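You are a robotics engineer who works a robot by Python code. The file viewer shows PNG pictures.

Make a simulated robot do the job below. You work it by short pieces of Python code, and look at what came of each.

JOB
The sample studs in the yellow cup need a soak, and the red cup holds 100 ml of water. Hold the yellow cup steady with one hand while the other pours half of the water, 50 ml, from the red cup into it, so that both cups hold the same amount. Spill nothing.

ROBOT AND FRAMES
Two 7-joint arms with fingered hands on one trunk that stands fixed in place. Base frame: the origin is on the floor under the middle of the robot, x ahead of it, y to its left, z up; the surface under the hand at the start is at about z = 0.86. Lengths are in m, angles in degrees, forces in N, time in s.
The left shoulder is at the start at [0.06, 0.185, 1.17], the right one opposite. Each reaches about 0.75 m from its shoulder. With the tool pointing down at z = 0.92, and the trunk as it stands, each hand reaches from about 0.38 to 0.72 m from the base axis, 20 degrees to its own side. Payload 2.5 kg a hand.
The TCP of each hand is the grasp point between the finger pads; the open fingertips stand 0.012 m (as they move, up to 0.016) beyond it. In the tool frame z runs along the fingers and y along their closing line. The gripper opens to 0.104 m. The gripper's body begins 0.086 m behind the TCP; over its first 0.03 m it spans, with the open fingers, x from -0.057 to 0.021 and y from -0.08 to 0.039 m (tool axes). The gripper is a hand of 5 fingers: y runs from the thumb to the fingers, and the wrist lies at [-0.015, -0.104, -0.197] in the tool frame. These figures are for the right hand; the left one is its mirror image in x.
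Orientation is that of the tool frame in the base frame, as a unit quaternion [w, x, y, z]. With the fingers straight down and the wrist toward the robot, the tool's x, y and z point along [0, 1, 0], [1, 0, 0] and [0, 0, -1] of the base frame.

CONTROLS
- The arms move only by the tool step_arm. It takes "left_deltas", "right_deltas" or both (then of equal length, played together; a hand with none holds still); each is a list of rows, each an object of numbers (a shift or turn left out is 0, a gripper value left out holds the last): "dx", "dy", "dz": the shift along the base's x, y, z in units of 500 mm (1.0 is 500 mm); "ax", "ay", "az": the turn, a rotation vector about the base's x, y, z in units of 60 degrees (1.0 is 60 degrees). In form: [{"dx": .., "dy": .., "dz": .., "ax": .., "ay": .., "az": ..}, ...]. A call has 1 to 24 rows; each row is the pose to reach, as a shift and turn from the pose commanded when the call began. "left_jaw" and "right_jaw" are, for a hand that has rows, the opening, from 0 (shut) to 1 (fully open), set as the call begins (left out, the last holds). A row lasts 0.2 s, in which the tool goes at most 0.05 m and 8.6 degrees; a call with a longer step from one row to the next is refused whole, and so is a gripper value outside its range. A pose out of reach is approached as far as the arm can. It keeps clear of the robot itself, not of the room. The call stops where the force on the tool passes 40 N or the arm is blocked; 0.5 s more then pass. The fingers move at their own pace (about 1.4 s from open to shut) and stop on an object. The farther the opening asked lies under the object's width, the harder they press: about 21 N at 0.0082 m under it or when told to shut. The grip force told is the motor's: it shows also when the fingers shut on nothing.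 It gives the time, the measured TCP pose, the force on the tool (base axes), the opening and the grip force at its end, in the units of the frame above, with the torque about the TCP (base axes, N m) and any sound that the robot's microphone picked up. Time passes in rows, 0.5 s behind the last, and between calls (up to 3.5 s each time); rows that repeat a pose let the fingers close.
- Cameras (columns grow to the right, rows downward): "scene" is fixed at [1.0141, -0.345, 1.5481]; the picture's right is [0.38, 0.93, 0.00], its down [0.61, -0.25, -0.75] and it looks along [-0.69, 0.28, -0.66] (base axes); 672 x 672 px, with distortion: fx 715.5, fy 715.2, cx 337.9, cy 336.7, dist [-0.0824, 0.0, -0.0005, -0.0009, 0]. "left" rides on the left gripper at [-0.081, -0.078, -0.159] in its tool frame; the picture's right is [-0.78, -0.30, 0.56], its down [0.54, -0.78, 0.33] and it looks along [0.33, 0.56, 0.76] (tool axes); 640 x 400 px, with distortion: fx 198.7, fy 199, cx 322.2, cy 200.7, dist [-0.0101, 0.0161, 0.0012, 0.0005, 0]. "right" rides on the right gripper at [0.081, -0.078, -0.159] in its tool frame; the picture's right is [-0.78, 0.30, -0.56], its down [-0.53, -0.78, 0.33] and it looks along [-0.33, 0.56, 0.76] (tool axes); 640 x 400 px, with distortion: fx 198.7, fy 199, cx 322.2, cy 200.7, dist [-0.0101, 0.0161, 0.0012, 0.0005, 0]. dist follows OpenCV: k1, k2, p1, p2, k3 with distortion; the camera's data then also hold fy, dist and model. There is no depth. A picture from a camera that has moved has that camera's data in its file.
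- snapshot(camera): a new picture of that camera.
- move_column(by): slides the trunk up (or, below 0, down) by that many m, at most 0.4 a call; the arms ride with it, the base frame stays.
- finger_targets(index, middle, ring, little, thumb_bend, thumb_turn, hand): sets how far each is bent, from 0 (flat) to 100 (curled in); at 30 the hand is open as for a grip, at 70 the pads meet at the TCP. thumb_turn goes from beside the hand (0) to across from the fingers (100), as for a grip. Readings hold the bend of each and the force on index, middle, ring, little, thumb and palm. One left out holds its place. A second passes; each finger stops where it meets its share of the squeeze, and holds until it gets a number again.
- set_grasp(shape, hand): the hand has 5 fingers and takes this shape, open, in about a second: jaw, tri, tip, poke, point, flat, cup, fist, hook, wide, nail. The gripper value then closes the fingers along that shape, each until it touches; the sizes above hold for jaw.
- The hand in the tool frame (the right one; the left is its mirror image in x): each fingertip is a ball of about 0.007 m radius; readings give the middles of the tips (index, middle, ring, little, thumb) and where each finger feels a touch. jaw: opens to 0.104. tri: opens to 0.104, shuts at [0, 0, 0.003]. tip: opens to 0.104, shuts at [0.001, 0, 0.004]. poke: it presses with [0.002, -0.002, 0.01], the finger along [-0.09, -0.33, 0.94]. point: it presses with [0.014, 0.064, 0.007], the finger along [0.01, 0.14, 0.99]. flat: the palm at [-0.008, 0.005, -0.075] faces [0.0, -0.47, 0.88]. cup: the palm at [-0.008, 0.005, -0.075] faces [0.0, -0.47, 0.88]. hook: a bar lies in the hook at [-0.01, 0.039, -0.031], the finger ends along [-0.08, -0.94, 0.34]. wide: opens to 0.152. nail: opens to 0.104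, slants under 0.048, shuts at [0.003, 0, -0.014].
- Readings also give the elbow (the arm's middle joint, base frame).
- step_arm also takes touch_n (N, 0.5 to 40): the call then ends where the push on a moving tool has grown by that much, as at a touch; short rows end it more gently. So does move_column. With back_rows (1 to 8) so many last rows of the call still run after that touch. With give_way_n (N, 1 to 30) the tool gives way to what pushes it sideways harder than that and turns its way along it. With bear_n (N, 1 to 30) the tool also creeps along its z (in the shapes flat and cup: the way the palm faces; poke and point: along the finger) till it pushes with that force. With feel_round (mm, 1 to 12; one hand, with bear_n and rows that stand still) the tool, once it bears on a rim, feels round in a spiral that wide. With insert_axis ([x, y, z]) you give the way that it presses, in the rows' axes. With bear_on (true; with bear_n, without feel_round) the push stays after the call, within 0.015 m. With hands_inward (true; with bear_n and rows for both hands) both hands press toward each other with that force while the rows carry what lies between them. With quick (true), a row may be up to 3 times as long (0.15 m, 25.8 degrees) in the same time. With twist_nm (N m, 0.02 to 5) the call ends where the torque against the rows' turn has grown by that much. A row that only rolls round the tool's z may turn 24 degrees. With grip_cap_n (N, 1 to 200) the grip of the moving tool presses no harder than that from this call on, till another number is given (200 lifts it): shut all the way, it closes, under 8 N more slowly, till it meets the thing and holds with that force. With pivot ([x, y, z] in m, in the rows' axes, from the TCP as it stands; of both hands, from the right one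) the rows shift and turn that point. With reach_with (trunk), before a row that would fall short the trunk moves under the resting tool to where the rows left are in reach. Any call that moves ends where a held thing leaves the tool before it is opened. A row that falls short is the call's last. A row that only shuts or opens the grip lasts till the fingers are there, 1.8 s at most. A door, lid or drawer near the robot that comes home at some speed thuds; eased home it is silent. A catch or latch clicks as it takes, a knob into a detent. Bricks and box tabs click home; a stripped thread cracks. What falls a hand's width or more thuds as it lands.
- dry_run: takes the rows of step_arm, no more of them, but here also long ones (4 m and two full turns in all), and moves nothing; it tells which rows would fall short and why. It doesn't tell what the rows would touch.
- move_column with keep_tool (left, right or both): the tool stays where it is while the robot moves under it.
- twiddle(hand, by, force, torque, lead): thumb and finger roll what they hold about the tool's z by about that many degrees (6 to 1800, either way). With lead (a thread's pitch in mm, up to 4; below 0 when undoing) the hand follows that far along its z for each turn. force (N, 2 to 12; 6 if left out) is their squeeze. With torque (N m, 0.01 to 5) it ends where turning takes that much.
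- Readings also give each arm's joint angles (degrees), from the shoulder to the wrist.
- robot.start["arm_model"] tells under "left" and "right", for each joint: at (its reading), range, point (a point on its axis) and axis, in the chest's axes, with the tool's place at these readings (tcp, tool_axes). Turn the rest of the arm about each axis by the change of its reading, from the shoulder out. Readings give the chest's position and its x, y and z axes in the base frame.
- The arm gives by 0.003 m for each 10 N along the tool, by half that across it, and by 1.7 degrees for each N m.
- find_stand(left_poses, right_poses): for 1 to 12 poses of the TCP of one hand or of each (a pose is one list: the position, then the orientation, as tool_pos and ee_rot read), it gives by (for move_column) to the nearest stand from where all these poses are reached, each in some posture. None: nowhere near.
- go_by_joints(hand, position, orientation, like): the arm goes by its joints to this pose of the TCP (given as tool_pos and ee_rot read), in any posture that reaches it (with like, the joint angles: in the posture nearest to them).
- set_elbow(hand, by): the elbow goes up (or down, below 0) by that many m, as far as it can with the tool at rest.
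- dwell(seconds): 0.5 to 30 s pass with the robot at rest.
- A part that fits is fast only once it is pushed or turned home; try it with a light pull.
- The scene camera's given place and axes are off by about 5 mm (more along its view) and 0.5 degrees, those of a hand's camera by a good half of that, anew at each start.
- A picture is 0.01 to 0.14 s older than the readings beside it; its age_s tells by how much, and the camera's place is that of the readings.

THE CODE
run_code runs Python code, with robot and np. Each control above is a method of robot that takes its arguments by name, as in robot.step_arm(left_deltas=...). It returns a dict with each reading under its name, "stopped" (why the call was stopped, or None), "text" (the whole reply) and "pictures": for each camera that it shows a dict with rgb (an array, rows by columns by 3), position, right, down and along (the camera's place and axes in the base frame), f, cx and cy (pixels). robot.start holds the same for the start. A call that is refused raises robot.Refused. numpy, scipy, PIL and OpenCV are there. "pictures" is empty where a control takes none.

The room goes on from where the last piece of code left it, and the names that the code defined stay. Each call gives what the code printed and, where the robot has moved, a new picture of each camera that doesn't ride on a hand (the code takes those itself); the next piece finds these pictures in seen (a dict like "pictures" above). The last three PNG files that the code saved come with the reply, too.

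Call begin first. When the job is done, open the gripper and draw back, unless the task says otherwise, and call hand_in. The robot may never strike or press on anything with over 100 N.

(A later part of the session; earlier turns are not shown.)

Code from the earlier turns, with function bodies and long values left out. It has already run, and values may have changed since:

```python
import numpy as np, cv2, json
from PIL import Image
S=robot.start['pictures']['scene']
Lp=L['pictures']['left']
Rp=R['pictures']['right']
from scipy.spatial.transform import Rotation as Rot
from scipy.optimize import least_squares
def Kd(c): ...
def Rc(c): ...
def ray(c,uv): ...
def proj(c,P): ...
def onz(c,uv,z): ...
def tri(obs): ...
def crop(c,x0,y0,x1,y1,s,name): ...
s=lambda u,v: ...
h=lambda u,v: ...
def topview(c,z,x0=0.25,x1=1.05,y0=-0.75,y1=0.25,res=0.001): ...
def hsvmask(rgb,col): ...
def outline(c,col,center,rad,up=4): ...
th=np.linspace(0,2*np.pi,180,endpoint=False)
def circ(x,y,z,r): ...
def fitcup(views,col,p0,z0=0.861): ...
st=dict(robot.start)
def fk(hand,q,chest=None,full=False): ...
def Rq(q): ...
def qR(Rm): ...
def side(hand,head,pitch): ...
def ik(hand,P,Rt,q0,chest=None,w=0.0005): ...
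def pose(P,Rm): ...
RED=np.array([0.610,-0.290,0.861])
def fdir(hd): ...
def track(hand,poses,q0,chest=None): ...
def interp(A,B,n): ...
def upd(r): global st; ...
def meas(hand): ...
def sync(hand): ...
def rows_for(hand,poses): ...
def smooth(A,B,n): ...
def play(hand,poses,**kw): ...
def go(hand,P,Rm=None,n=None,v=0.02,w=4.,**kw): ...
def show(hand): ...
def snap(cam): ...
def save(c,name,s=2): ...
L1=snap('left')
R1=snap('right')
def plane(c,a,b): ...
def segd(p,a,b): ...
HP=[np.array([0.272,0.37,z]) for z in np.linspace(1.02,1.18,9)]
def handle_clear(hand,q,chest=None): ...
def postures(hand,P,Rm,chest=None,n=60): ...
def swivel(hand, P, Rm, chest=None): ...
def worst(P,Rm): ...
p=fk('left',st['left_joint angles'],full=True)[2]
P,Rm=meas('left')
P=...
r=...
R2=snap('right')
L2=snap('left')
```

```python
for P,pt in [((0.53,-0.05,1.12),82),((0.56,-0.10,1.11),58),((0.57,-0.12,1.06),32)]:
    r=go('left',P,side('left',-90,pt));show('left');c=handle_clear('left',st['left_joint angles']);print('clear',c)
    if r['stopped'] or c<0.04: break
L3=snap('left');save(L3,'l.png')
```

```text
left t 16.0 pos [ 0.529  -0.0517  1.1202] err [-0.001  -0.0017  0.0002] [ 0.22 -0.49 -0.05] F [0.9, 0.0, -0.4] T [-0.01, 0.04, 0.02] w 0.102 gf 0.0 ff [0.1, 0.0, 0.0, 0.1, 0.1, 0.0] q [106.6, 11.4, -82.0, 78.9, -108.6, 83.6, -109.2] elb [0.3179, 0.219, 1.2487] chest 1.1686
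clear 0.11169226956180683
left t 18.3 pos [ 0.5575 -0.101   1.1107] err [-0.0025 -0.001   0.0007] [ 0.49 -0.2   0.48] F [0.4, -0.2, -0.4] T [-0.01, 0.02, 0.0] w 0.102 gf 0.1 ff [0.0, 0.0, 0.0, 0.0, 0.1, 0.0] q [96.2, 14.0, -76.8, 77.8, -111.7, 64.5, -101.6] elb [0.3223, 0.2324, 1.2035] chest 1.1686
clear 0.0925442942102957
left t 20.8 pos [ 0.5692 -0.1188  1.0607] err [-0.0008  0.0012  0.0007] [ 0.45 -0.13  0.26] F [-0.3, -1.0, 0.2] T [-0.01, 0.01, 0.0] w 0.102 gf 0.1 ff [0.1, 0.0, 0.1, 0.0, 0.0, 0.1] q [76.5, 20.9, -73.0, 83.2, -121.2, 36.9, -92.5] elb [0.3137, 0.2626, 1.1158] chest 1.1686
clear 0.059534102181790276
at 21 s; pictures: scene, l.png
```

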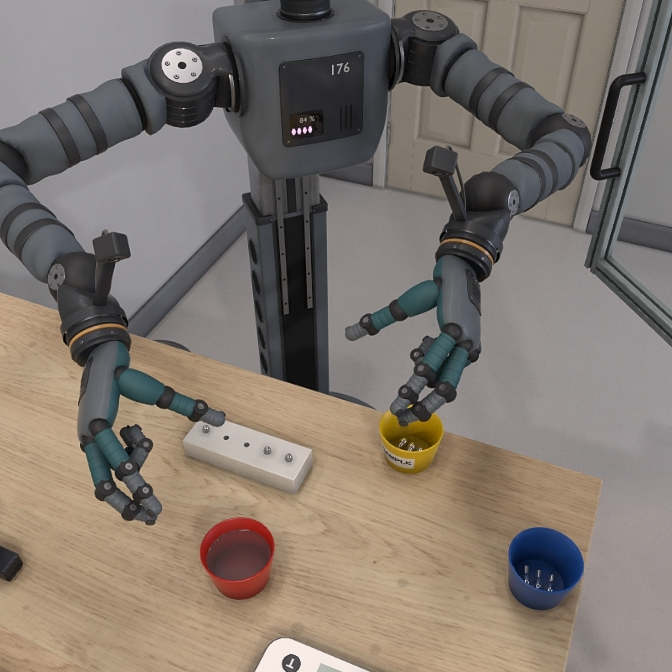

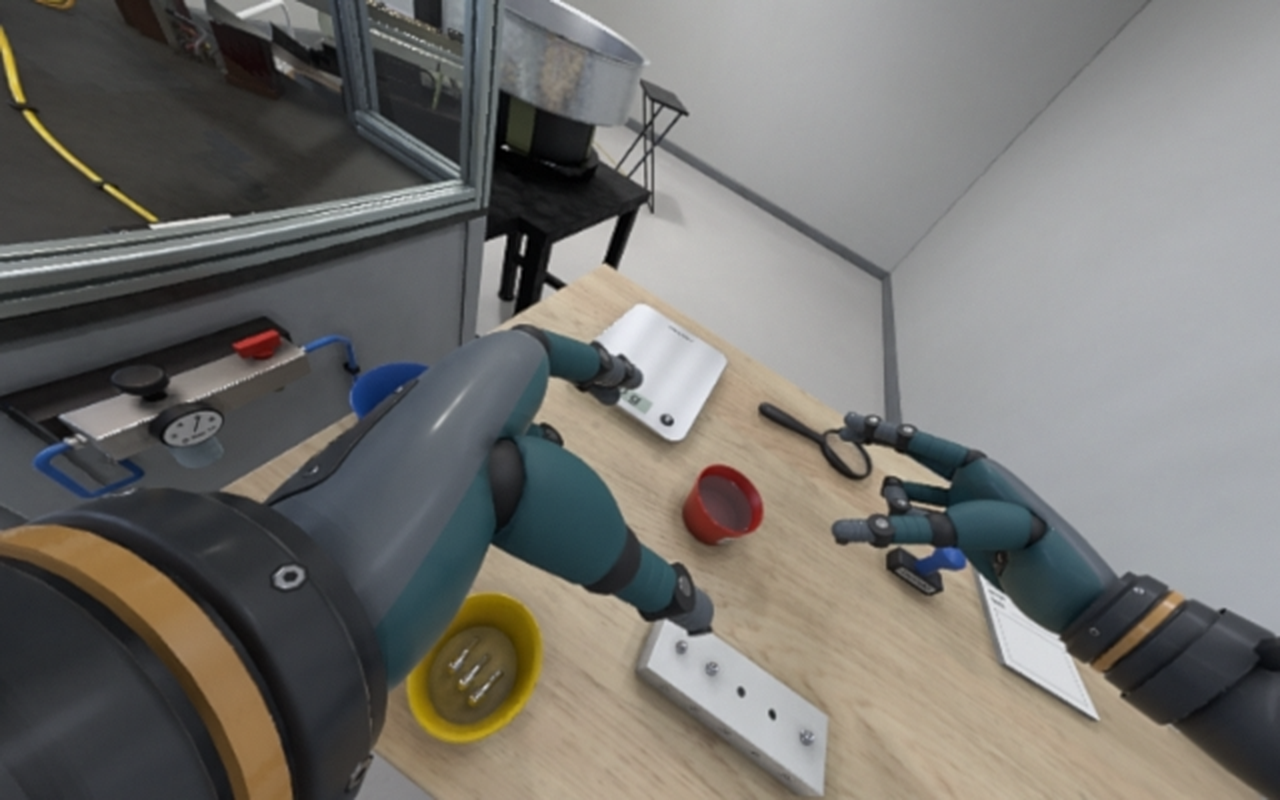

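```python
sh,wr,E=swivel('left',*meas('left'));print(E[::10].round(3))
r=upd(robot.set_elbow(hand='left',by=-0.13));print(r['stopped']);show('left');print(handle_clear('left',st['left_joint angles']))
r=upd(robot.set_elbow(hand='right',by=-0.07));print(r['stopped']);show('right')
print(r['text'])
```

```text
[[ 0.224 -0.031  1.161]
 [ 0.225 -0.022  1.108]
 [ 0.231  0.004  1.061]
 [ 0.243  0.044  1.026]
 [ 0.258  0.093  1.007]
 [ 0.274  0.144  1.007]
 [ 0.29   0.192  1.026]
 [ 0.304  0.232  1.061]
 [ 0.314  0.257  1.108]
 [ 0.318  0.265  1.161]
 [ 0.317  0.256  1.214]
 [ 0.311  0.229  1.261]
 [ 0.299  0.19   1.295]
 [ 0.284  0.141  1.314]
 [ 0.268  0.089  1.314]
 [ 0.252  0.041  1.295]
 [ 0.238  0.002  1.261]
 [ 0.228 -0.023  1.214]]
None
left t 22.4 pos [ 0.5691 -0.1195  1.0605] err [-0.0009  0.0005  0.0005] [ 0.34 -0.1   0.15] F [1.0, 0.8, -0.1] T [0.01, -0.01, -0.03] w 0.102 gf 0.1 ff [0.1, 0.1, 0.0, 0.0, 0.0, 0.1] q [49.1, -4.5, -22.3, 83.3, -144.1, 66.8, -126.1] elb [0.2759, 0.1548, 1.0079] chest 1.1683
0.15841850062814336
None
right t 24.0 pos [ 0.5768 -0.3182  1.0201] err [-0.0032  0.0018  0.0001] [-0.19  0.12  0.17] F [-0.5, -0.2, -0.2] T [0.0, -0.02, -0.02] w 0.102 gf 0.2 ff [0.1, 0.1, 0.0, 0.1, 0.0, 0.0] q [23.7, 63.9, -17.3, 100.1, -132.2, 37.7, -88.4] elb [0.1272, -0.4238, 1.0617] chest 1.1688
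time: 24.0
left_tool_pos: [0.5688, -0.1191, 1.0603]
left_ee_rot: [0.342, 0.619, 0.621, -0.339]
left_ft_force: [-0.7, 0.1, -0.8]
left_ft_torque: [0.01, 0.04, -0.04]
left_grip_width: 0.102
left_grip_force: 0.0
left_shape: tri
left_bend: [31.0, 30.0, 95.0, 96.0, 30.0, 97.0]
left_finger forces: [0.0, 0.1, 0.0, 0.0, 0.0, 0.0]
left_fingertips: [[-0.008, 0.0573, 0.0024], [0.0093, 0.0596, 0.0039], [0.0253, -0.0071, -0.0545], [0.0373, -0.0087, -0.061], [0.0008, -0.0604, 0.0018]]
left_joint angles: [49.2, -4.3, -22.5, 83.3, -144.1, 66.7, -125.9]
left_elbow: [0.273, 0.156, 1.0073]
right_tool_pos: [0.5768, -0.3182, 1.0201]
right_ee_rot: [-0.191, 0.8, 0.333, 0.46]
right_ft_force: [-0.5, -0.2, -0.2]
right_ft_torque: [0.0, -0.02, -0.02]
right_grip_width: 0.102
right_grip_force: 0.2
right_shape: tri
right_bend: [31.0, 30.0, 95.0, 96.0, 30.0, 97.0]
right_finger forces: [0.1, 0.1, 0.0, 0.1, 0.0, 0.0]
right_fingertips: [[0.008, 0.0576, 0.0025], [-0.0089, 0.0591, 0.0044], [-0.0252, -0.0069, -0.0555], [-0.0353, -0.0081, -0.0626], [-0.0004, -0.0606, 0.002]]
right_joint angles: [23.7, 63.9, -17.3, 100.1, -132.2, 37.7, -88.4]
right_elbow: [0.1272, -0.4238, 1.0617]
trunk travel left (down, up): [-0.724, 0.126]
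chest position: [0.0035, -0.0027, 1.1688]
chest axes: [[1.0, 0.0, -0.004], [0.0, 1.0, 0.002], [0.004, -0.002, 1.0]]
stops so far: 1
at 24 s; pictures: scene
```

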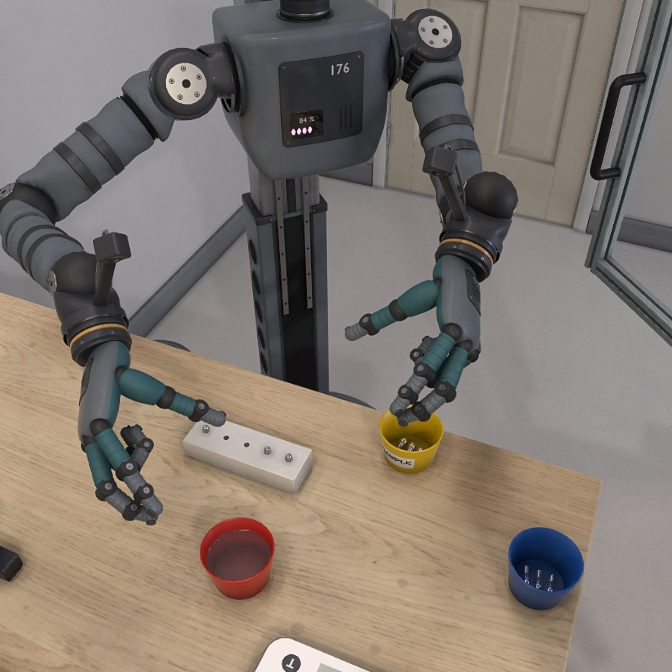

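```python
for P in [(0.55,-0.05,1.01),(0.531,0.025,0.955)]:
    r=go('left',P,side('left',-90,30));show('left');c=handle_clear('left',st['left_joint angles']);print('clear',c)
    if r['stopped'] or c<0.05: break
r=go('right',RED-0.08*fdir(45)+[0,0,0.085],side('right',45,30));show('right')
upd(robot.dwell(seconds=1))
L4=snap('left');R4=snap('right');S4=snap('scene');save(L4,'l.png');save(R4,'r.png')
```

```text
left t 25.8 pos [ 0.5471 -0.0483  1.0112] err [-0.0029  0.0017  0.0012] [ 0.38 -0.07  0.69] F [-1.0, 0.4, 0.9] T [0.0, 0.01, 0.01] w 0.102 gf 0.1 ff [0.0, 0.0, 0.1, 0.0, 0.0, 0.0] q [40.9, 16.4, -30.0, 94.0, -129.2, 55.6, -123.0] elb [0.2456, 0.2514, 0.9816] chest 1.1707
clear 0.07199692753544684
left t 27.8 pos [0.5284 0.0264 0.9569] err [-0.0026  0.0014  0.0019] [ 0.27 -0.04  0.58] F [-0.6, -0.1, -0.2] T [0.0, 0.01, -0.03] w 0.102 gf 0.0 ff [0.1, 0.1, 0.0, 0.0, 0.1, 0.1] q [29.8, 28.2, -25.7, 96.1, -115.5, 48.5, -136.0] elb [0.1982, 0.3048, 0.9699] chest 1.1707
clear 0.04254230304565532
right t 29.5 pos [ 0.5505 -0.3454  0.945 ] err [-0.0029  0.0012 -0.001 ] [-0.33  0.06  0.21] F [-0.3, 0.3, -0.7] T [-0.02, -0.03, 0.01] w 0.102 gf 0.1 ff [0.1, 0.1, 0.0, 0.1, 0.0, 0.0] q [7.9, 65.4, -15.1, 95.6, -134.1, 21.1, -88.6] elb [0.0933, -0.4283, 1.0566] chest 1.1701
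at 30 s; pictures: scene, l.png, r.png
```

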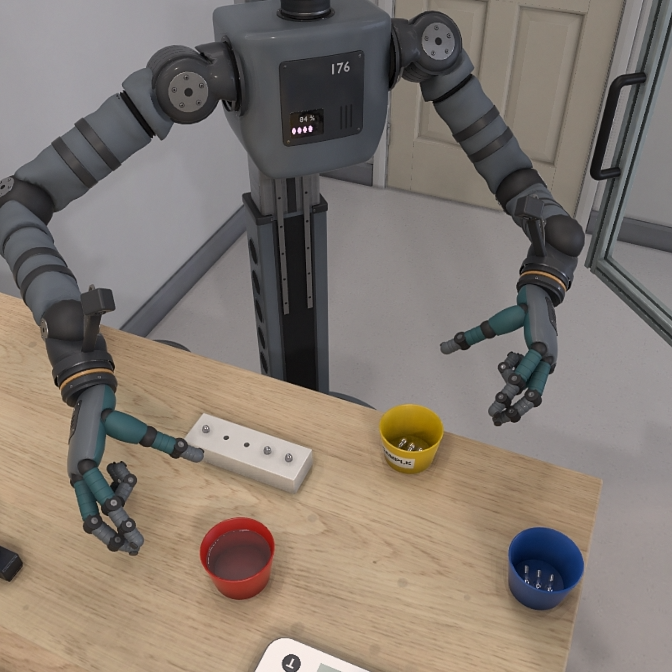

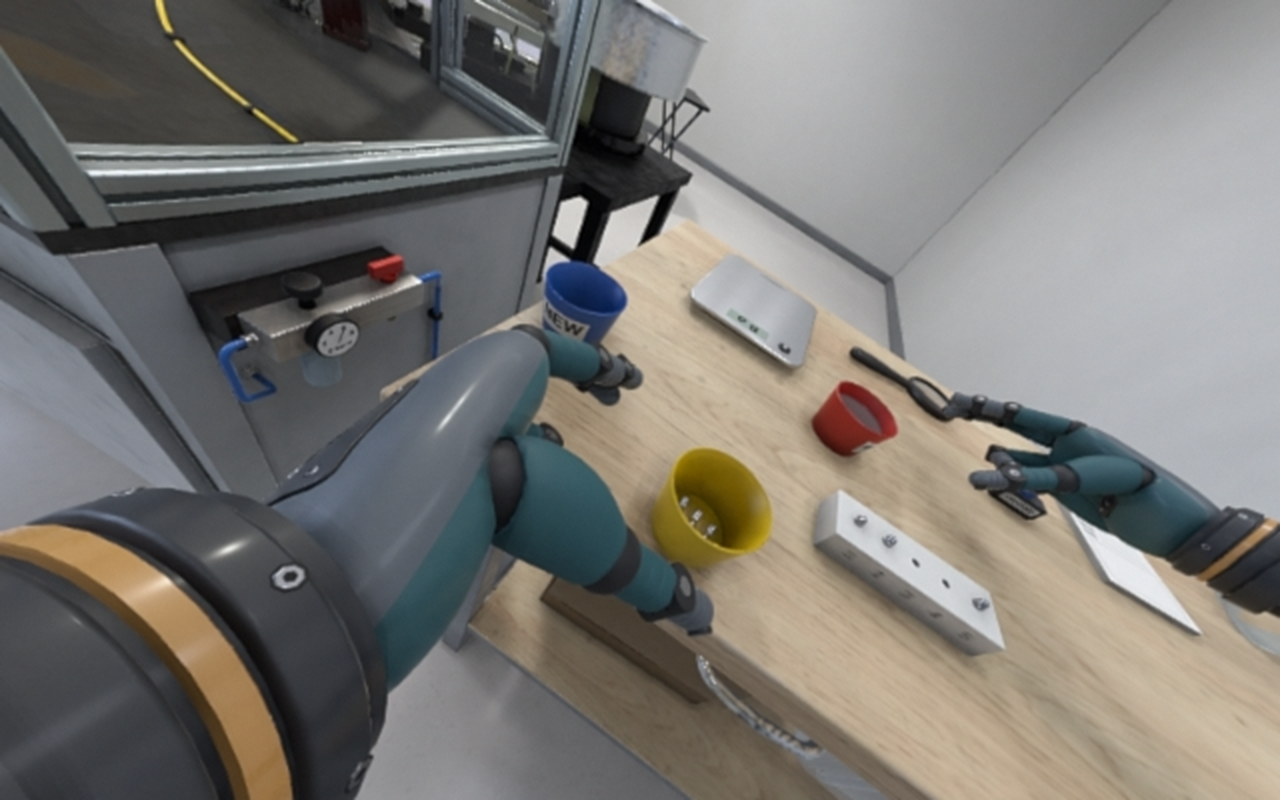

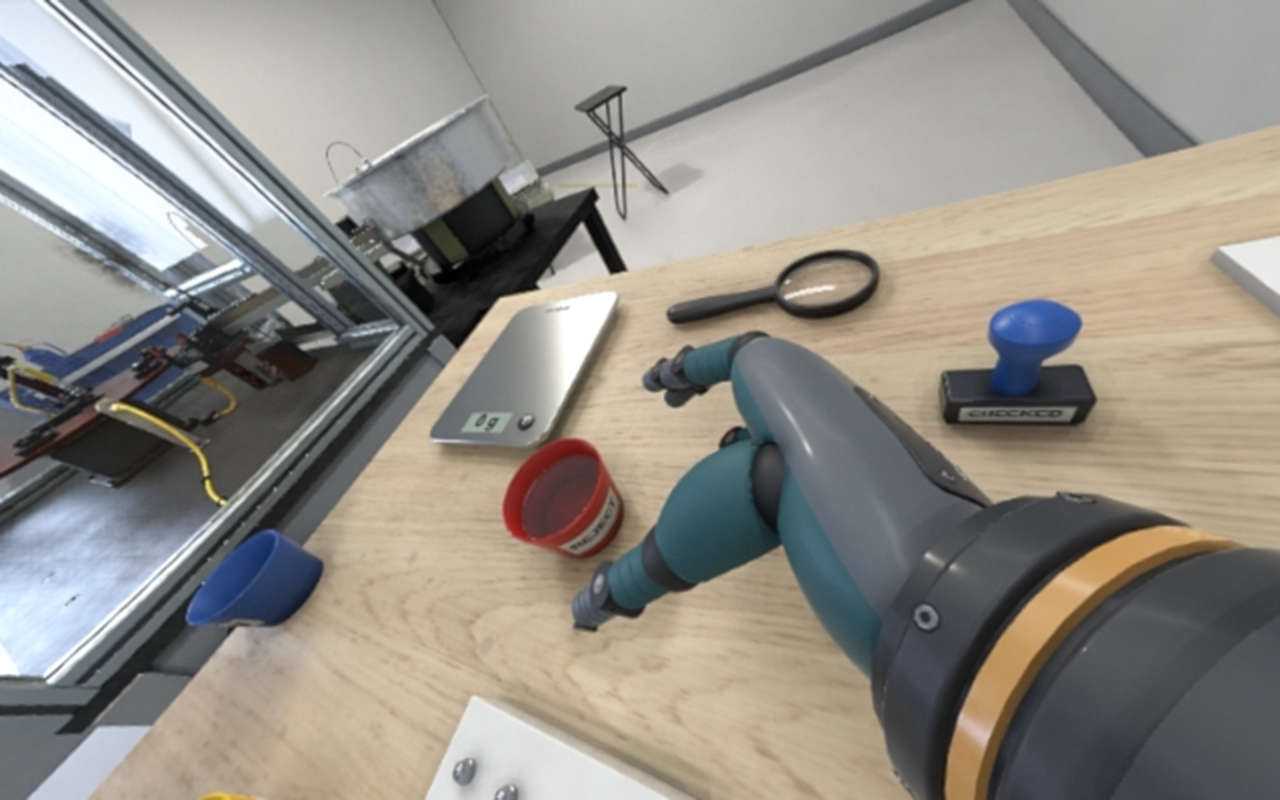

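```python
r=upd(robot.set_elbow(hand='left',by=-0.045));show('left');print(handle_clear('left',st['left_joint angles']))
def chroma(im,col):
    f=im.astype(float)
    if col=='red': return f[...,0]-1.35*f[...,1]
    if col=='yel': return (f[...,0]+f[...,1])/2*0.62-f[...,2]
from scipy.ndimage import map_coordinates
def sil_points(c,col,model2d,step=4,span=3.5):
    # sub-pixel edge along normals of a predicted convex outline
    hull=cv2.convexHull(model2d.astype(np.float32))[:,0,:].astype(float)
    cl=np.r_[hull,hull[:1]];sl=np.r_[0,np.cumsum(np.linalg.norm(np.diff(cl,axis=0),axis=1))]
    ss=np.arange(0,sl[-1],step);pt=lambda s:np.c_[np.interp(s%sl[-1],sl,cl[:,0]),np.interp(s%sl[-1],sl,cl[:,1])]
    p=pt(ss);t=pt(ss+1.5)-pt(ss-1.5);n=np.c_[t[:,1],-t[:,0]];n/=np.linalg.norm(n,axis=1,keepdims=True)
    n*=np.sign(((p-hull.mean(0))*n).sum(1))[:,None]
    g=chroma(c['rgb'],col);o=np.arange(-span,span+.01,0.1);out=[]
    for pi,ni in zip(p,n):
        q=pi+o[:,None]*ni;v=map_coordinates(g,[q[:,1],q[:,0]],order=3,prefilter=True,mode='nearest') if False else map_coordinates(g,[q[:,1],q[:,0]],order=1,mode='nearest')
        d=-(v[10:]-v[:-10]);k=np.argmax(d)
        if d[k]>10 and 3<k<len(d)-4:
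            w=np.clip(d-0.5*d[k],0,None);w[np.abs(np.arange(len(d))-k)>12]=0
            out.append(np.r_[pi+ni*((w*(o[10:]+o[:-10])/2).sum()/w.sum()),ni])
    return np.array(out)
def adj(c,d):
    Rm=Rc(c);R2_=Rot.from_rotvec(d[3:]).as_matrix()@Rm
    return {**c,'position':c['position']+Rm.T@d[:3],'right':R2_[0],'down':R2_[1],'along':R2_[2]}
views=[('s',S,['red','yel']),('s',S4,['red','yel']),('l',Lp,['red','yel']),('r',Rp,['red','yel']),('l',L1,['red','yel']),('r',R1,['red','yel']),('l',L2,['red','yel']),('l',L3,['red']),('l',L4,['red','yel']),('r',R4,['red'])]
x=np.r_[0.610,-0.290,0.531,-0.055,0.861,0.050,0.0375,0.0285,np.zeros(18)]
def cupP(x,col):
    i=0 if col=='red' else 2
    return np.r_[circ(x[i],x[i+1],x[4]+x[5],x[6]),circ(x[i],x[i+1],x[4],x[7])]
def cam(x,k,c): i=8+6*'slr'.index(k);return adj(c,x[i:i+6])
ptsobs=[[('s',S,s(1357,358)),('l',Lp,h(677,392)),('r',Rp,h(227,145)),('l',L2,h(659,420)),('r',R1,h(218,116))],
        [('s',S,s(290,254)),('l',Lp,h(1212,285)),('r',Rp,h(461,446)),('l',L2,h(1161,340)),('r',R1,h(469,438)),('l',L3,h(741,691)),('l',L4,h(915,563))]]
x=np.r_[x,0.6534,0.1436,0.861,0.4652,-0.2381,0.8904]
for it in range(3):
    obs=[(k,c,col,sil_points(c,col,proj(cam(x,k,c),cupP(x,col)),span=4 if it==0 else 3)) for k,c,cols in views for col in cols]
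    def res(x):
        out=[]
        for k,c,col,o in obs:
            uv=proj(cam(x,k,c),cupP(x,col));out.append(((uv@o[:,2:].T).max(0)-(o[:,:2]*o[:,2:]).sum(1))/0.6)
        for j,ob in enumerate(ptsobs):
            for k,c,uv in ob: out.append((proj(cam(x,k,c),x[26+3*j:29+3*j])[0]-uv)/0.5)
        out.append(x[8:26]/np.r_[[.004]*3,[.007]*3,[.002]*3,[.004]*3,[.002]*3,[.004]*3]);out.append([(x[28]-x[4])/0.001])
        return np.concatenate(out)
    r=least_squares(res,x,loss='soft_l1',x_scale=0.001);x=r.x;print(x[:8],np.sqrt(np.mean(r.fun**2))*0.6)
print(x[8:26].reshape(3,6),x[26:]);XC=x.copy()
crop(S4,190,505,290,605,10,'a.png');crop(R4,240,205,325,290,12,'b.png');crop(L3,195,290,280,380,11,'c.png')
```

```text
left t 31.5 pos [0.5282 0.026  0.9567] err [-0.0028  0.001   0.0017] [ 0.38 -0.01  0.47] F [0.0, -0.4, 0.9] T [0.04, 0.01, 0.04] w 0.102 gf 0.1 ff [0.1, 0.0, 0.0, 0.0, 0.0, 0.0] q [24.4, 9.5, -5.1, 96.1, -126.2, 66.3, -148.4] elb [0.1865, 0.2266, 0.9345] chest 1.1695
0.10333134443972913
[ 0.6082 -0.2888  0.5275 -0.0549  0.8623  0.0509  0.0372  0.0283] 0.5691466294674514
[ 0.6083 -0.2887  0.5275 -0.055   0.8623  0.0509  0.0372  0.0284] 0.5732200154371159
[ 0.6084 -0.2887  0.5277 -0.0549  0.8623  0.0508  0.0372  0.0285] 0.5663570146687191
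[[ 0.0006  0.0067  0.0058 -0.0096  0.      0.0012]
 [ 0.005   0.004  -0.0009 -0.001   0.0006  0.0065]
 [ 0.0011  0.0002 -0.0065  0.003  -0.0013  0.0015]] [ 0.6493  0.1434  0.8617  0.4626 -0.2378  0.8916]
at 31 s; pictures: scene, a.png, b.png, c.png
```

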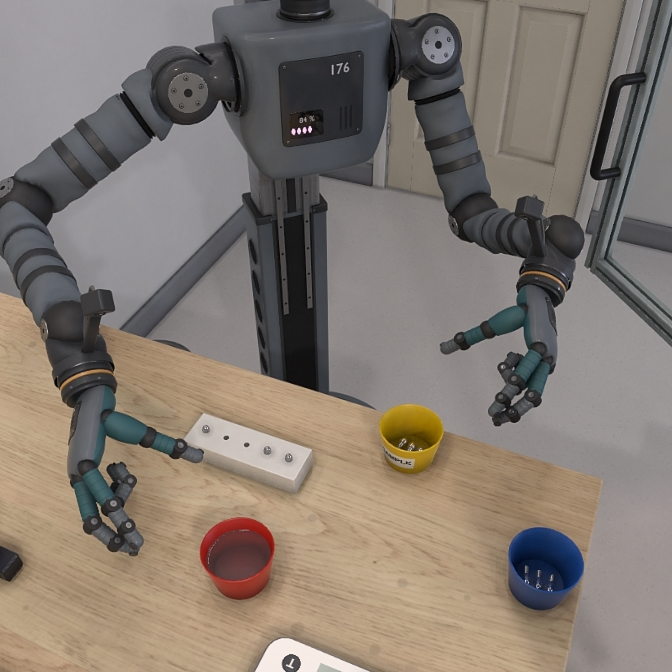

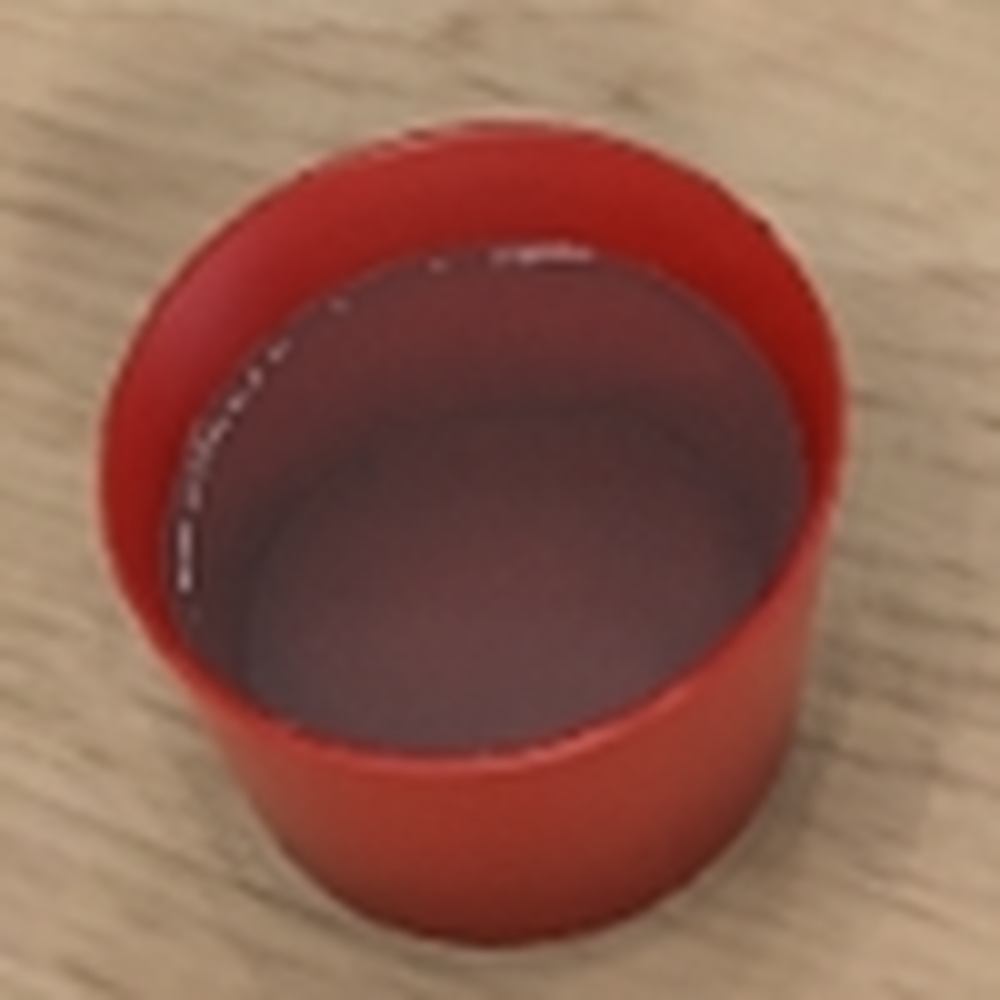

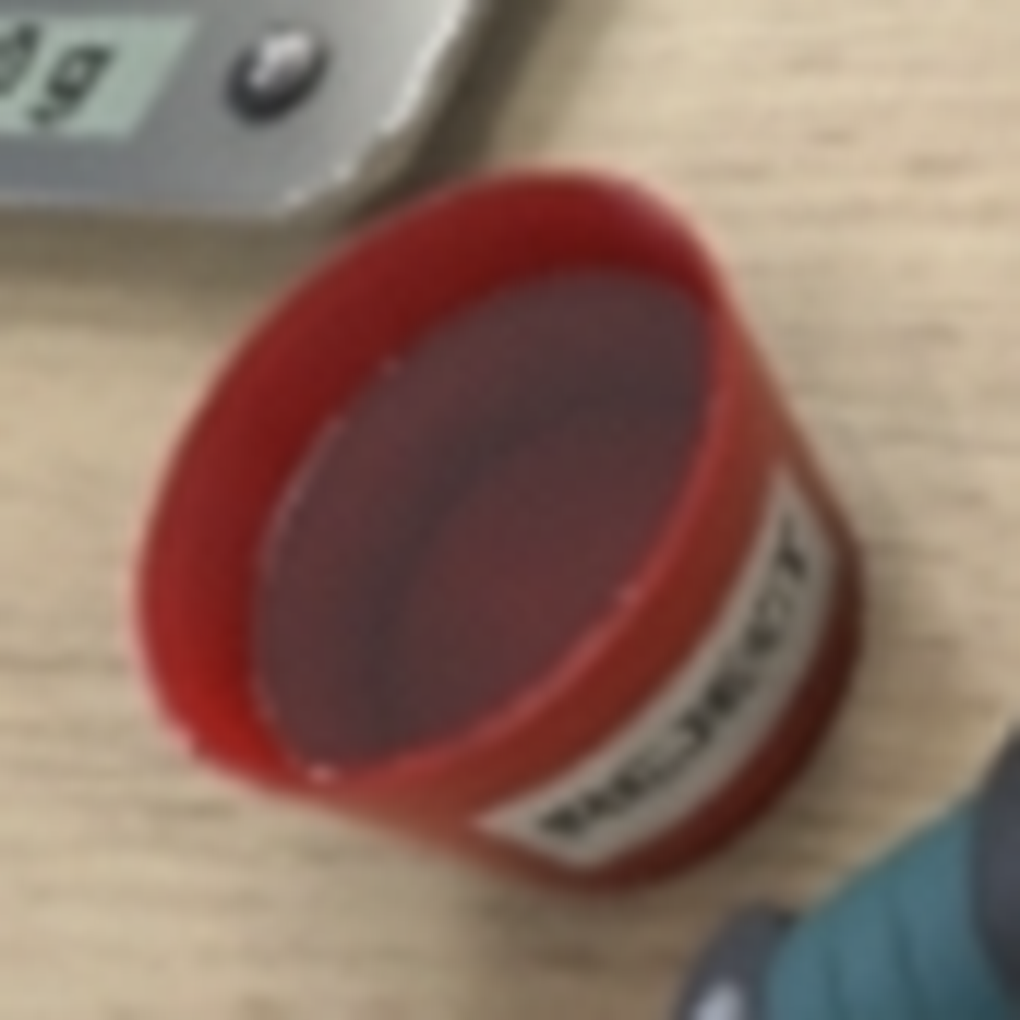

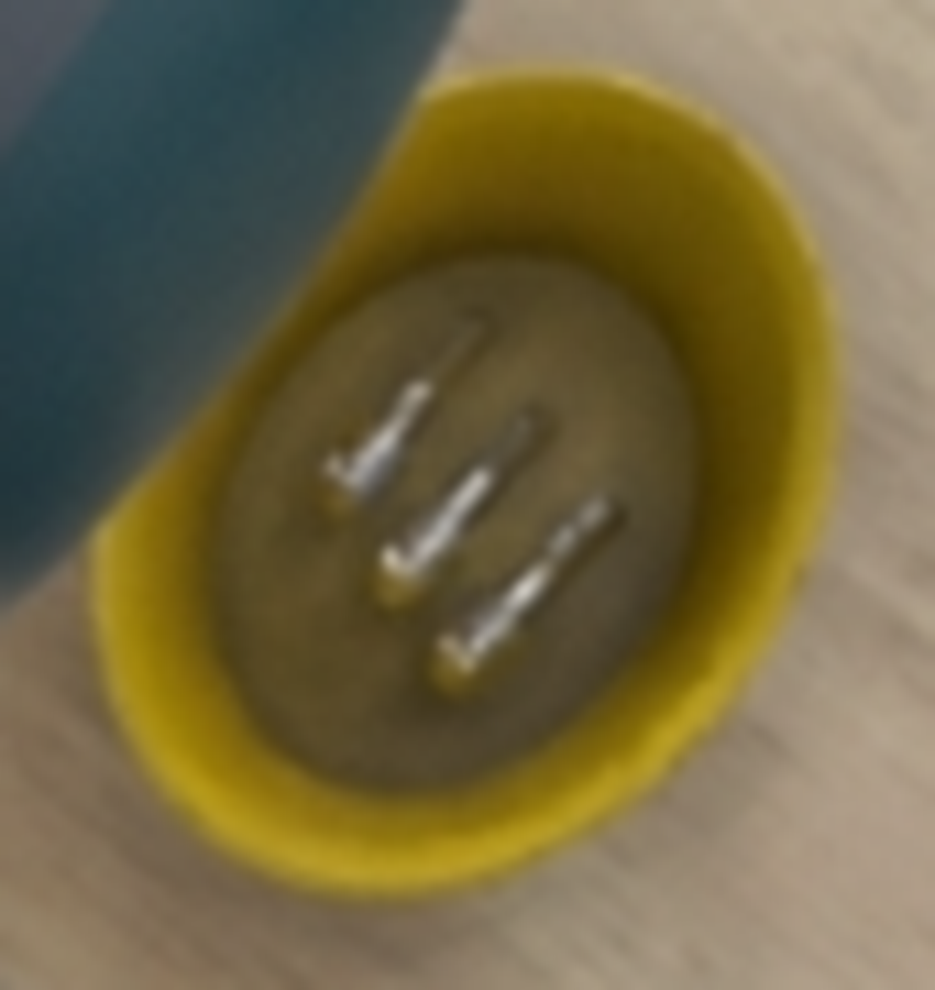

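```python
Z0,H,RT,RB=XC[4:8]
RED=np.array([XC[0],XC[1],Z0]);YEL=np.array([XC[2],XC[3],Z0])
def refit(c,col,xy,free_shape=False):
    p=np.r_[xy,H,RT,RB]
    PP=lambda p:np.r_[circ(p[0],p[1],Z0+p[2],p[3]),circ(p[0],p[1],Z0,p[4])]
    for it in range(3):
        o=sil_points(c,col,proj(c,PP(p)),step=2,span=4 if it==0 else 2.5)
        f=lambda q:(proj(c,PP(np.r_[q,p[len(q):]]))@o[:,2:].T).max(0)-(o[:,:2]*o[:,2:]).sum(1)
        r=least_squares(f,p if free_shape else p[:2],loss='soft_l1',f_scale=0.3,x_scale=0.001);p[:len(r.x)]=r.x
    return p,np.median(np.abs(r.fun))
def level(c,p,t=0.0017,hs=np.arange(0.006,0.047,0.0001),arc=55,ch=None):
    v=np.array([p[0],p[1]])-c['position'][:2];a0=np.arctan2(v[1],v[0]);aa=a0+np.radians(np.linspace(-arc,arc,60))
    f=c['rgb'].astype(float)+1;g=np.log(f[...,2]/f[...,0]) if ch is None else ch(f)
    prof=[]
    for hh in hs:
        rr=p[4]+(p[3]-p[4])*hh/p[2]-t;uv=proj(c,np.c_[p[0]+rr*np.cos(aa),p[1]+rr*np.sin(aa),np.full(60,Z0+hh)])
        prof.append(np.median(map_coordinates(g,[uv[:,1],uv[:,0]],order=1)))
    prof=np.array(prof);d=prof[:-16]-prof[16:];hm=(hs[:-16]+hs[16:])/2;k=np.argmax(d)
    w=np.clip(d-0.5*d[k],0,None)*(np.abs(hm-hm[k])<0.003)
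    return (w*hm).sum()/w.sum(),prof,hs
for nm,k,c in [('S','s',S),('S4','s',S4),('R4','r',R4),('Lp','l',Lp),('L2','l',L2),('L3','l',L3),('R1','r',R1)]:
    cc=cam(XC,k,c);p,e=refit(cc,'red',RED[:2],True);print(nm,p,round(e,2),'level',round(level(cc,p)[0],4),'below rim',round(p[2]-level(cc,p)[0],4))
print(refit(cam(XC,'s',S4),'yel',YEL[:2],True))
def vol(hw,t=0.0017,fl=0.003):
    r0=RB+(RT-RB)*fl/H-t;r1=RB+(RT-RB)*hw/H-t;return np.pi*(hw-fl)/3*(r0*r0+r0*r1+r1*r1)*1e6
def keep(tilt,t=0.0017,fl=0.003,head=0.0):
    zs=np.linspace(fl,H,400);rr=RB+(RT-RB)*zs/H-t;a=np.radians(tilt)
    x0=(RT-t)-((H-zs)*np.cos(a)+head)/np.sin(a);u=np.clip(x0/rr,-1,1)
    return np.trapezoid(rr*rr*(np.arccos(u)-u*np.sqrt(1-u*u)),zs)*1e6
for t,fl in [(0.0015,0.002),(0.002,0.003),(0.002,0.004)]:
    print(t,fl,[ (hw,round(vol(hw,t,fl),1)) for hw in [0.02,0.022,0.036,0.037,0.038,H]],[(a,round(keep(a,t,fl),1)) for a in [15,20,25,30,35,40,45,50,55]])
```

```text
S [ 0.6078 -0.2886  0.0497  0.0374  0.0291] 0.11 level 0.0346 below rim 0.0151
S4 [ 0.6077 -0.2886  0.0496  0.0374  0.0291] 0.1 level 0.0345 below rim 0.015
R4 [ 0.6098 -0.2882  0.0496  0.0374  0.0298] 0.08 level 0.0348 below rim 0.0148
Lp [ 0.6062 -0.2892  0.0498  0.0372  0.0292] 0.12 level 0.0348 below rim 0.015
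L2 [ 0.6106 -0.2901  0.05    0.0375  0.0292] 0.1 level 0.0351 below rim 0.0149
L3 [ 0.6087 -0.2886  0.0503  0.0373  0.0287] 0.07 level 0.037 below rim 0.0133
R1 [ 0.6059 -0.288   0.0525  0.037   0.028 ] 0.07 level 0.0409 below rim 0.0116
(array([ 0.5279, -0.055 ,  0.0512,  0.037 ,  0.0283]), np.float64(0.13874553366164832))
0.0015 0.002 [(0.02, np.float64(47.3)), (0.022, np.float64(53.2)), (0.036, np.float64(98.2)), (0.037, np.float64(101.6)), (0.038, np.float64(105.1)), (np.float64(0.050785423609873946), np.float64(153.2))] [(15, np.float64(117.5)), (20, np.float64(105.8)), (25, np.float64(93.9)), (30, np.float64(81.7)), (35, np.float64(68.9)), (40, np.float64(55.5)), (45, np.float64(43.1)), (50, np.float64(32.5)), (55, np.float64(23.7))]
0.002 0.003 [(0.02, np.float64(43.4)), (0.022, np.float64(49.1)), (0.036, np.float64(92.7)), (0.037, np.float64(96.0)), (0.038, np.float64(99.4)), (np.float64(0.050785423609873946), np.float64(146.1))] [(15, np.float64(111.9)), (20, np.float64(100.7)), (25, np.float64(89.3)), (30, np.float64(77.6)), (35, np.float64(65.3)), (40, np.float64(52.5)), (45, np.float64(40.7)), (50, np.float64(30.7)), (55, np.float64(22.4))]
0.002 0.004 [(0.02, np.float64(41.1)), (0.022, np.float64(46.8)), (0.036, np.float64(90.4)), (0.037, np.float64(93.7)), (0.038, np.float64(97.1)), (np.float64(0.050785423609873946), np.float64(143.8))] [(15, np.float64(109.5)), (20, np.float64(98.3)), (25, np.float64(87.0)), (30, np.float64(75.2)), (35, np.float64(63.0)), (40, np.float64(50.3)), (45, np.float64(38.9)), (50, np.float64(29.3)), (55, np.float64(21.3))]
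at 31 s; pictures: none, as the robot has not moved
```

```python
H,RT,RB=0.0498,0.0374,0.0292
Sa=cam(XC,'s',S4);La=cam(XC,'l',L4)
def overlay(c,pts,box,s,name,lines=()):
    x0,y0,x1,y1=box;im=np.array(Image.fromarray(c['rgb'][y0:y1,x0:x1]).resize(((x1-x0)*s,(y1-y0)*s),Image.LANCZOS))
    f=lambda P:((proj(c,P)-[x0,y0]+.5)*s-.5)
    if len(pts):
        for u in f(pts): cv2.circle(im,(int(u[0]),int(u[1])),4,(0,255,0),-1)
    for l in lines:
        for u in f(l)[::2]: cv2.circle(im,(int(u[0]),int(u[1])),1,(0,255,255),-1)
    Image.fromarray(im).save(name)
def tips(hand): P,Rm=meas(hand);return P+np.array(st[hand+'_fingertips'])@Rm.T
overlay(Sa,tips('right'),(60,400,220,570),6,'a.png')
overlay(La,tips('right'),(460,180,580,280),9,'b.png')
overlay(Sa,tips('left'),(430,290,570,435),7,'c.png')
for T in [3,3,3,10,10,10]:
    r=upd(robot.dwell(seconds=T));print(T,r['right_ft_force'],r['right_ft_torque'],r['left_ft_force'])
print(r['text'])
```

```text
3 [0.4, 0.7, -0.4] [0.01, 0.03, -0.01] [-0.2, -1.0, 0.4]
3 [-1.1, -0.7, 0.5] [-0.03, -0.03, -0.01] [0.3, 0.5, -0.1]
3 [0.7, -0.3, -0.7] [0.01, -0.01, 0.0] [-0.1, -0.2, 0.0]
10 [0.0, -0.1, 0.6] [0.0, -0.02, 0.01] [-0.8, 0.0, -0.1]
10 [-0.5, 0.2, 0.5] [0.01, 0.02, 0.04] [0.2, 0.6, 0.4]
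10 [-0.6, -0.2, 0.4] [-0.03, 0.03, -0.01] [0.3, 0.0, 0.1]
time: 70.5
left_tool_pos: [0.5283, 0.0263, 0.9571]
left_ee_rot: [0.353, 0.611, 0.616, -0.349]
left_ft_force: [0.3, 0.0, 0.1]
left_mean force: [-0.05, -0.02, 0.04]
left_ft_torque: [0.0, 0.0, 0.02]
left_grip_width: 0.102
left_grip_force: 0.0
left_shape: tri
left_bend: [31.0, 30.0, 95.0, 96.0, 30.0, 97.0]
left_finger forces: [0.1, 0.0, 0.1, 0.0, 0.0, 0.0]
left_fingertips: [[-0.008, 0.0573, 0.0024], [0.0093, 0.0596, 0.0039], [0.0253, -0.0071, -0.0545], [0.0373, -0.0087, -0.061], [0.0008, -0.0604, 0.0018]]
left_joint angles: [24.5, 9.6, -5.2, 96.2, -126.2, 66.3, -148.3]
left_elbow: [0.1905, 0.2257, 0.9338]
right_tool_pos: [0.5511, -0.3452, 0.9435]
right_ee_rot: [-0.19, 0.8, 0.334, 0.46]
right_ft_force: [-0.6, -0.2, 0.4]
right_mean force: [-0.06, 0.02, -0.07]
right_ft_torque: [-0.03, 0.03, -0.01]
right_grip_width: 0.102
right_grip_force: 0.1
right_shape: tri
right_bend: [31.0, 30.0, 95.0, 96.0, 30.0, 97.0]
right_finger forces: [0.1, 0.1, 0.0, 0.1, 0.1, 0.1]
right_fingertips: [[0.008, 0.0576, 0.0025], [-0.0089, 0.0591, 0.0044], [-0.0252, -0.0069, -0.0555], [-0.0353, -0.0081, -0.0626], [-0.0004, -0.0606, 0.002]]
right_joint angles: [7.8, 65.5, -15.0, 95.7, -134.1, 21.2, -88.5]
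right_elbow: [0.0961, -0.4278, 1.0565]
trunk travel left (down, up): [-0.724, 0.126]
chest position: [0.004, -0.002, 1.1695]
chest axes: [[1.0, 0.0, -0.0033], [0.0, 1.0, 0.0014], [0.0033, -0.0014, 1.0]]
stops so far: 1
at 70 s; pictures: scene, a.png, b.png, c.png
```

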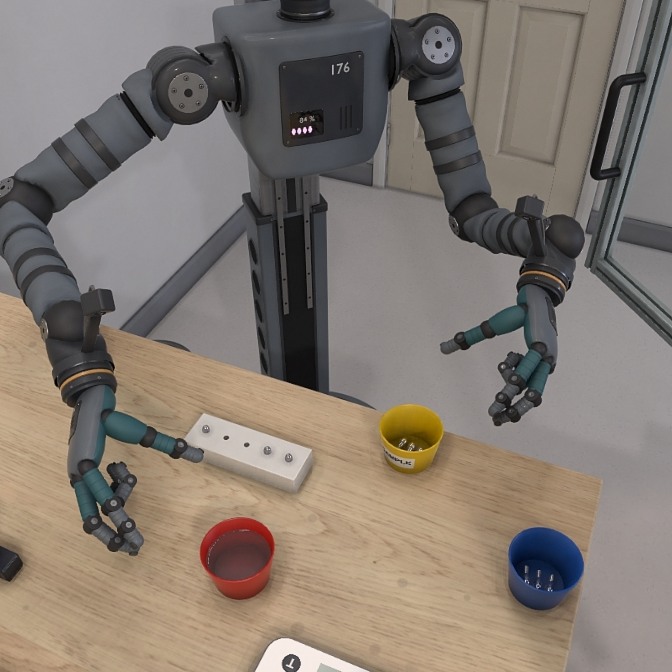

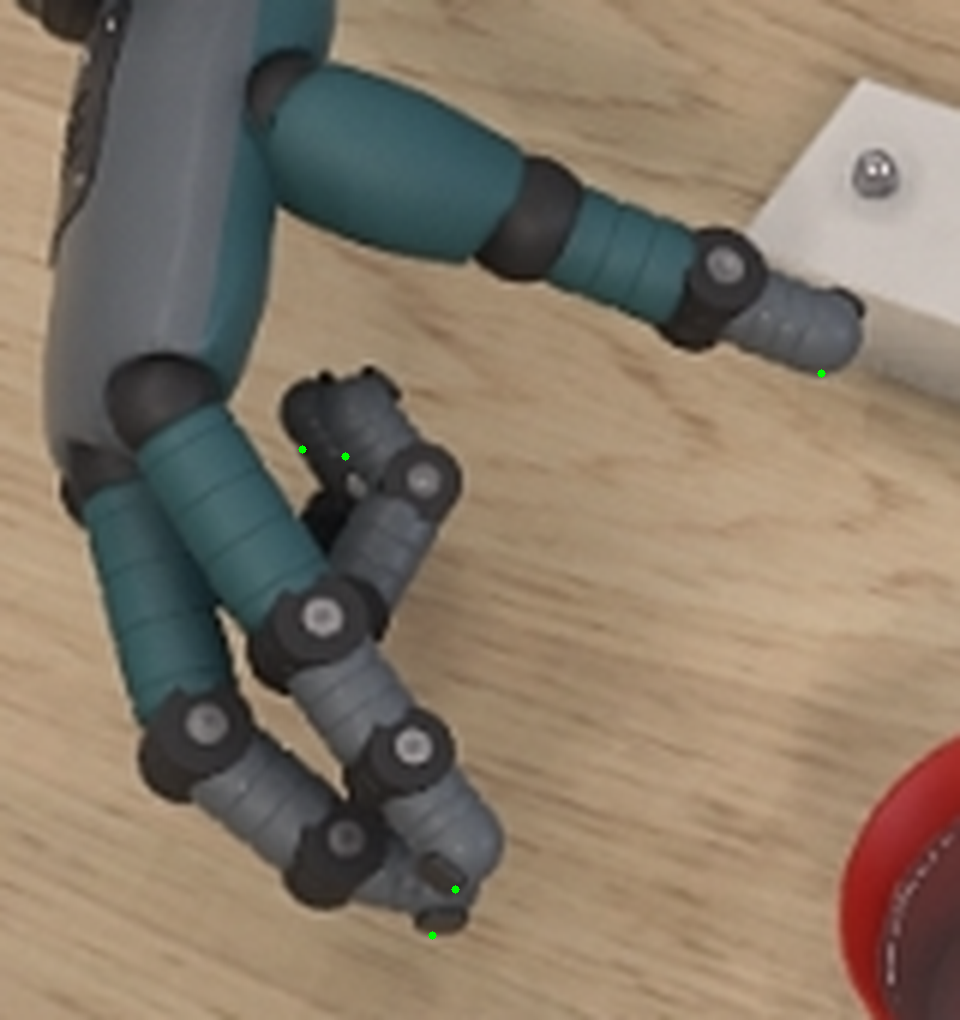

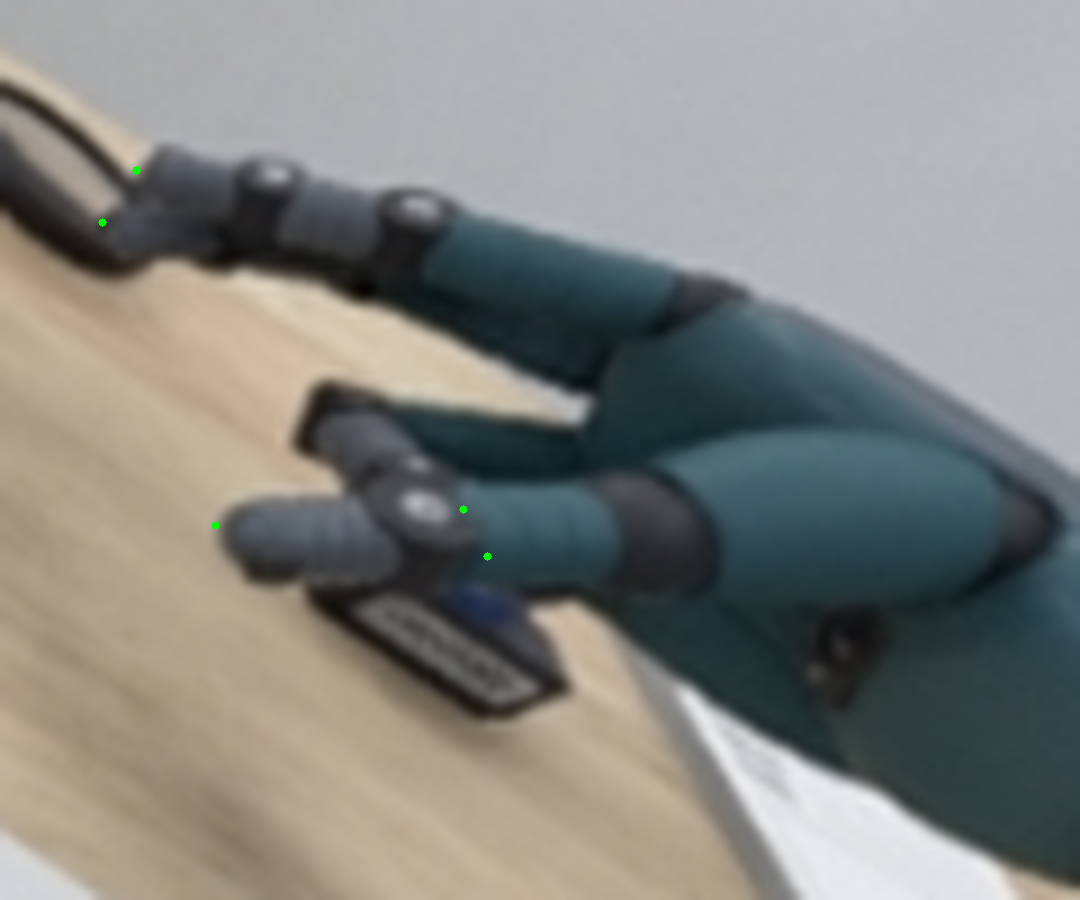

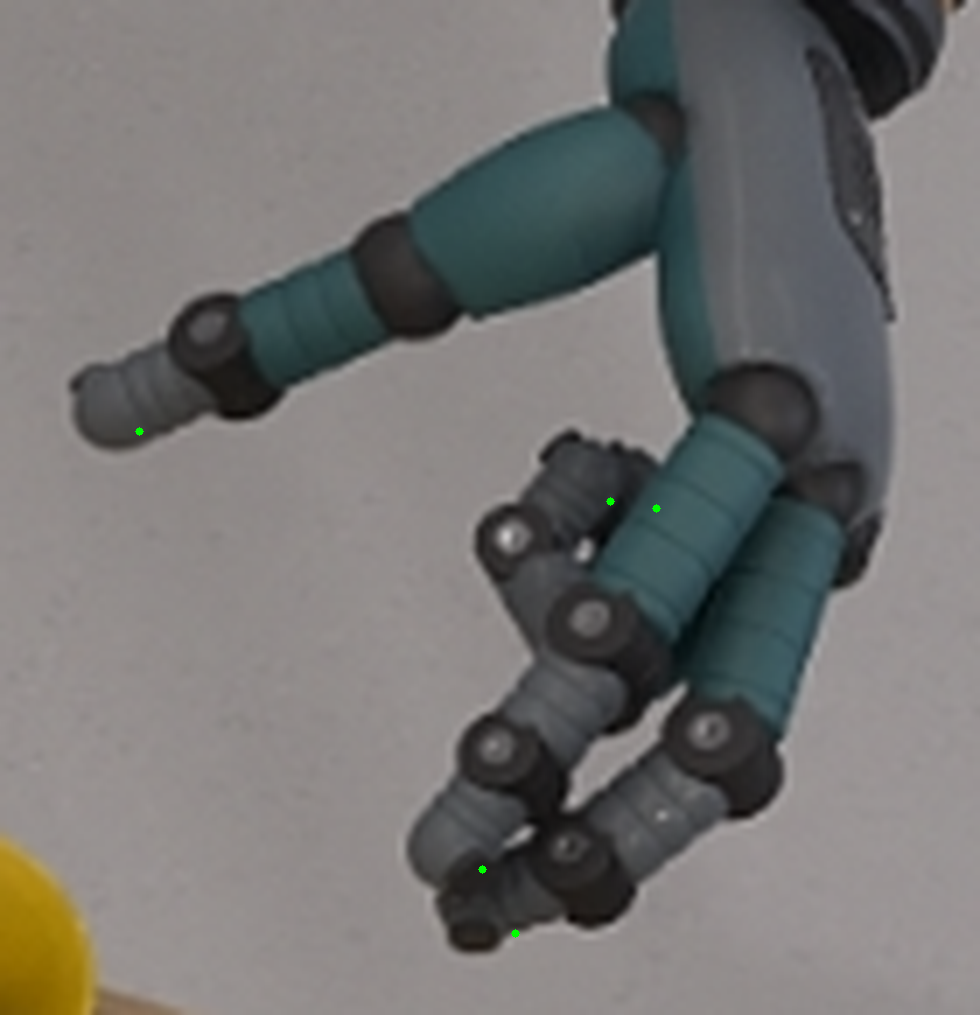

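```python
L5=snap('left');R5=snap('right');S5=snap('scene');st5=dict(st)
overlay(R5,tips('right'),(270,165,380,325),7,'a.png')
overlay(L5,tips('left'),(265,165,375,325),7,'b.png')
print(proj(R5,tips('right')),proj(L5,tips('left')),proj(S5,tips('right')),proj(S5,tips('left')),proj(L5,tips('right')))
print(R5['position'],R4['position'],L5['position'],L4['position'])
```

```text
[[326.9506 188.6524]
 [337.5804 196.3632]
 [379.3598 246.0618]
 [395.4051 252.0779]
 [293.9556 303.8362]] [[315.4664 188.3693]
 [304.2241 195.6688]
 [262.8094 246.1956]
 [245.8422 253.9083]
 [347.2376 303.7878]] [[138.6556 545.6711]
 [134.9366 553.1826]
 [120.0395 473.9777]
 [112.9404 472.7841]
 [198.5636 459.953 ]] [[498.147  411.9511]
 [502.8014 420.8802]
 [516.3313 359.3501]
 [522.7653 360.1919]
 [449.4619 349.4642]] [[477.391  198.9907]
 [473.5297 204.8097]
 [514.4779 236.783 ]
 [517.1696 241.99  ]
 [487.1133 238.9187]]
[ 0.4262 -0.3596  1.0924] [ 0.4264 -0.3577  1.0946] [0.4486 0.1208 1.1065] [0.4486 0.1208 1.1065]
at 70 s; pictures: a.png, b.png
```

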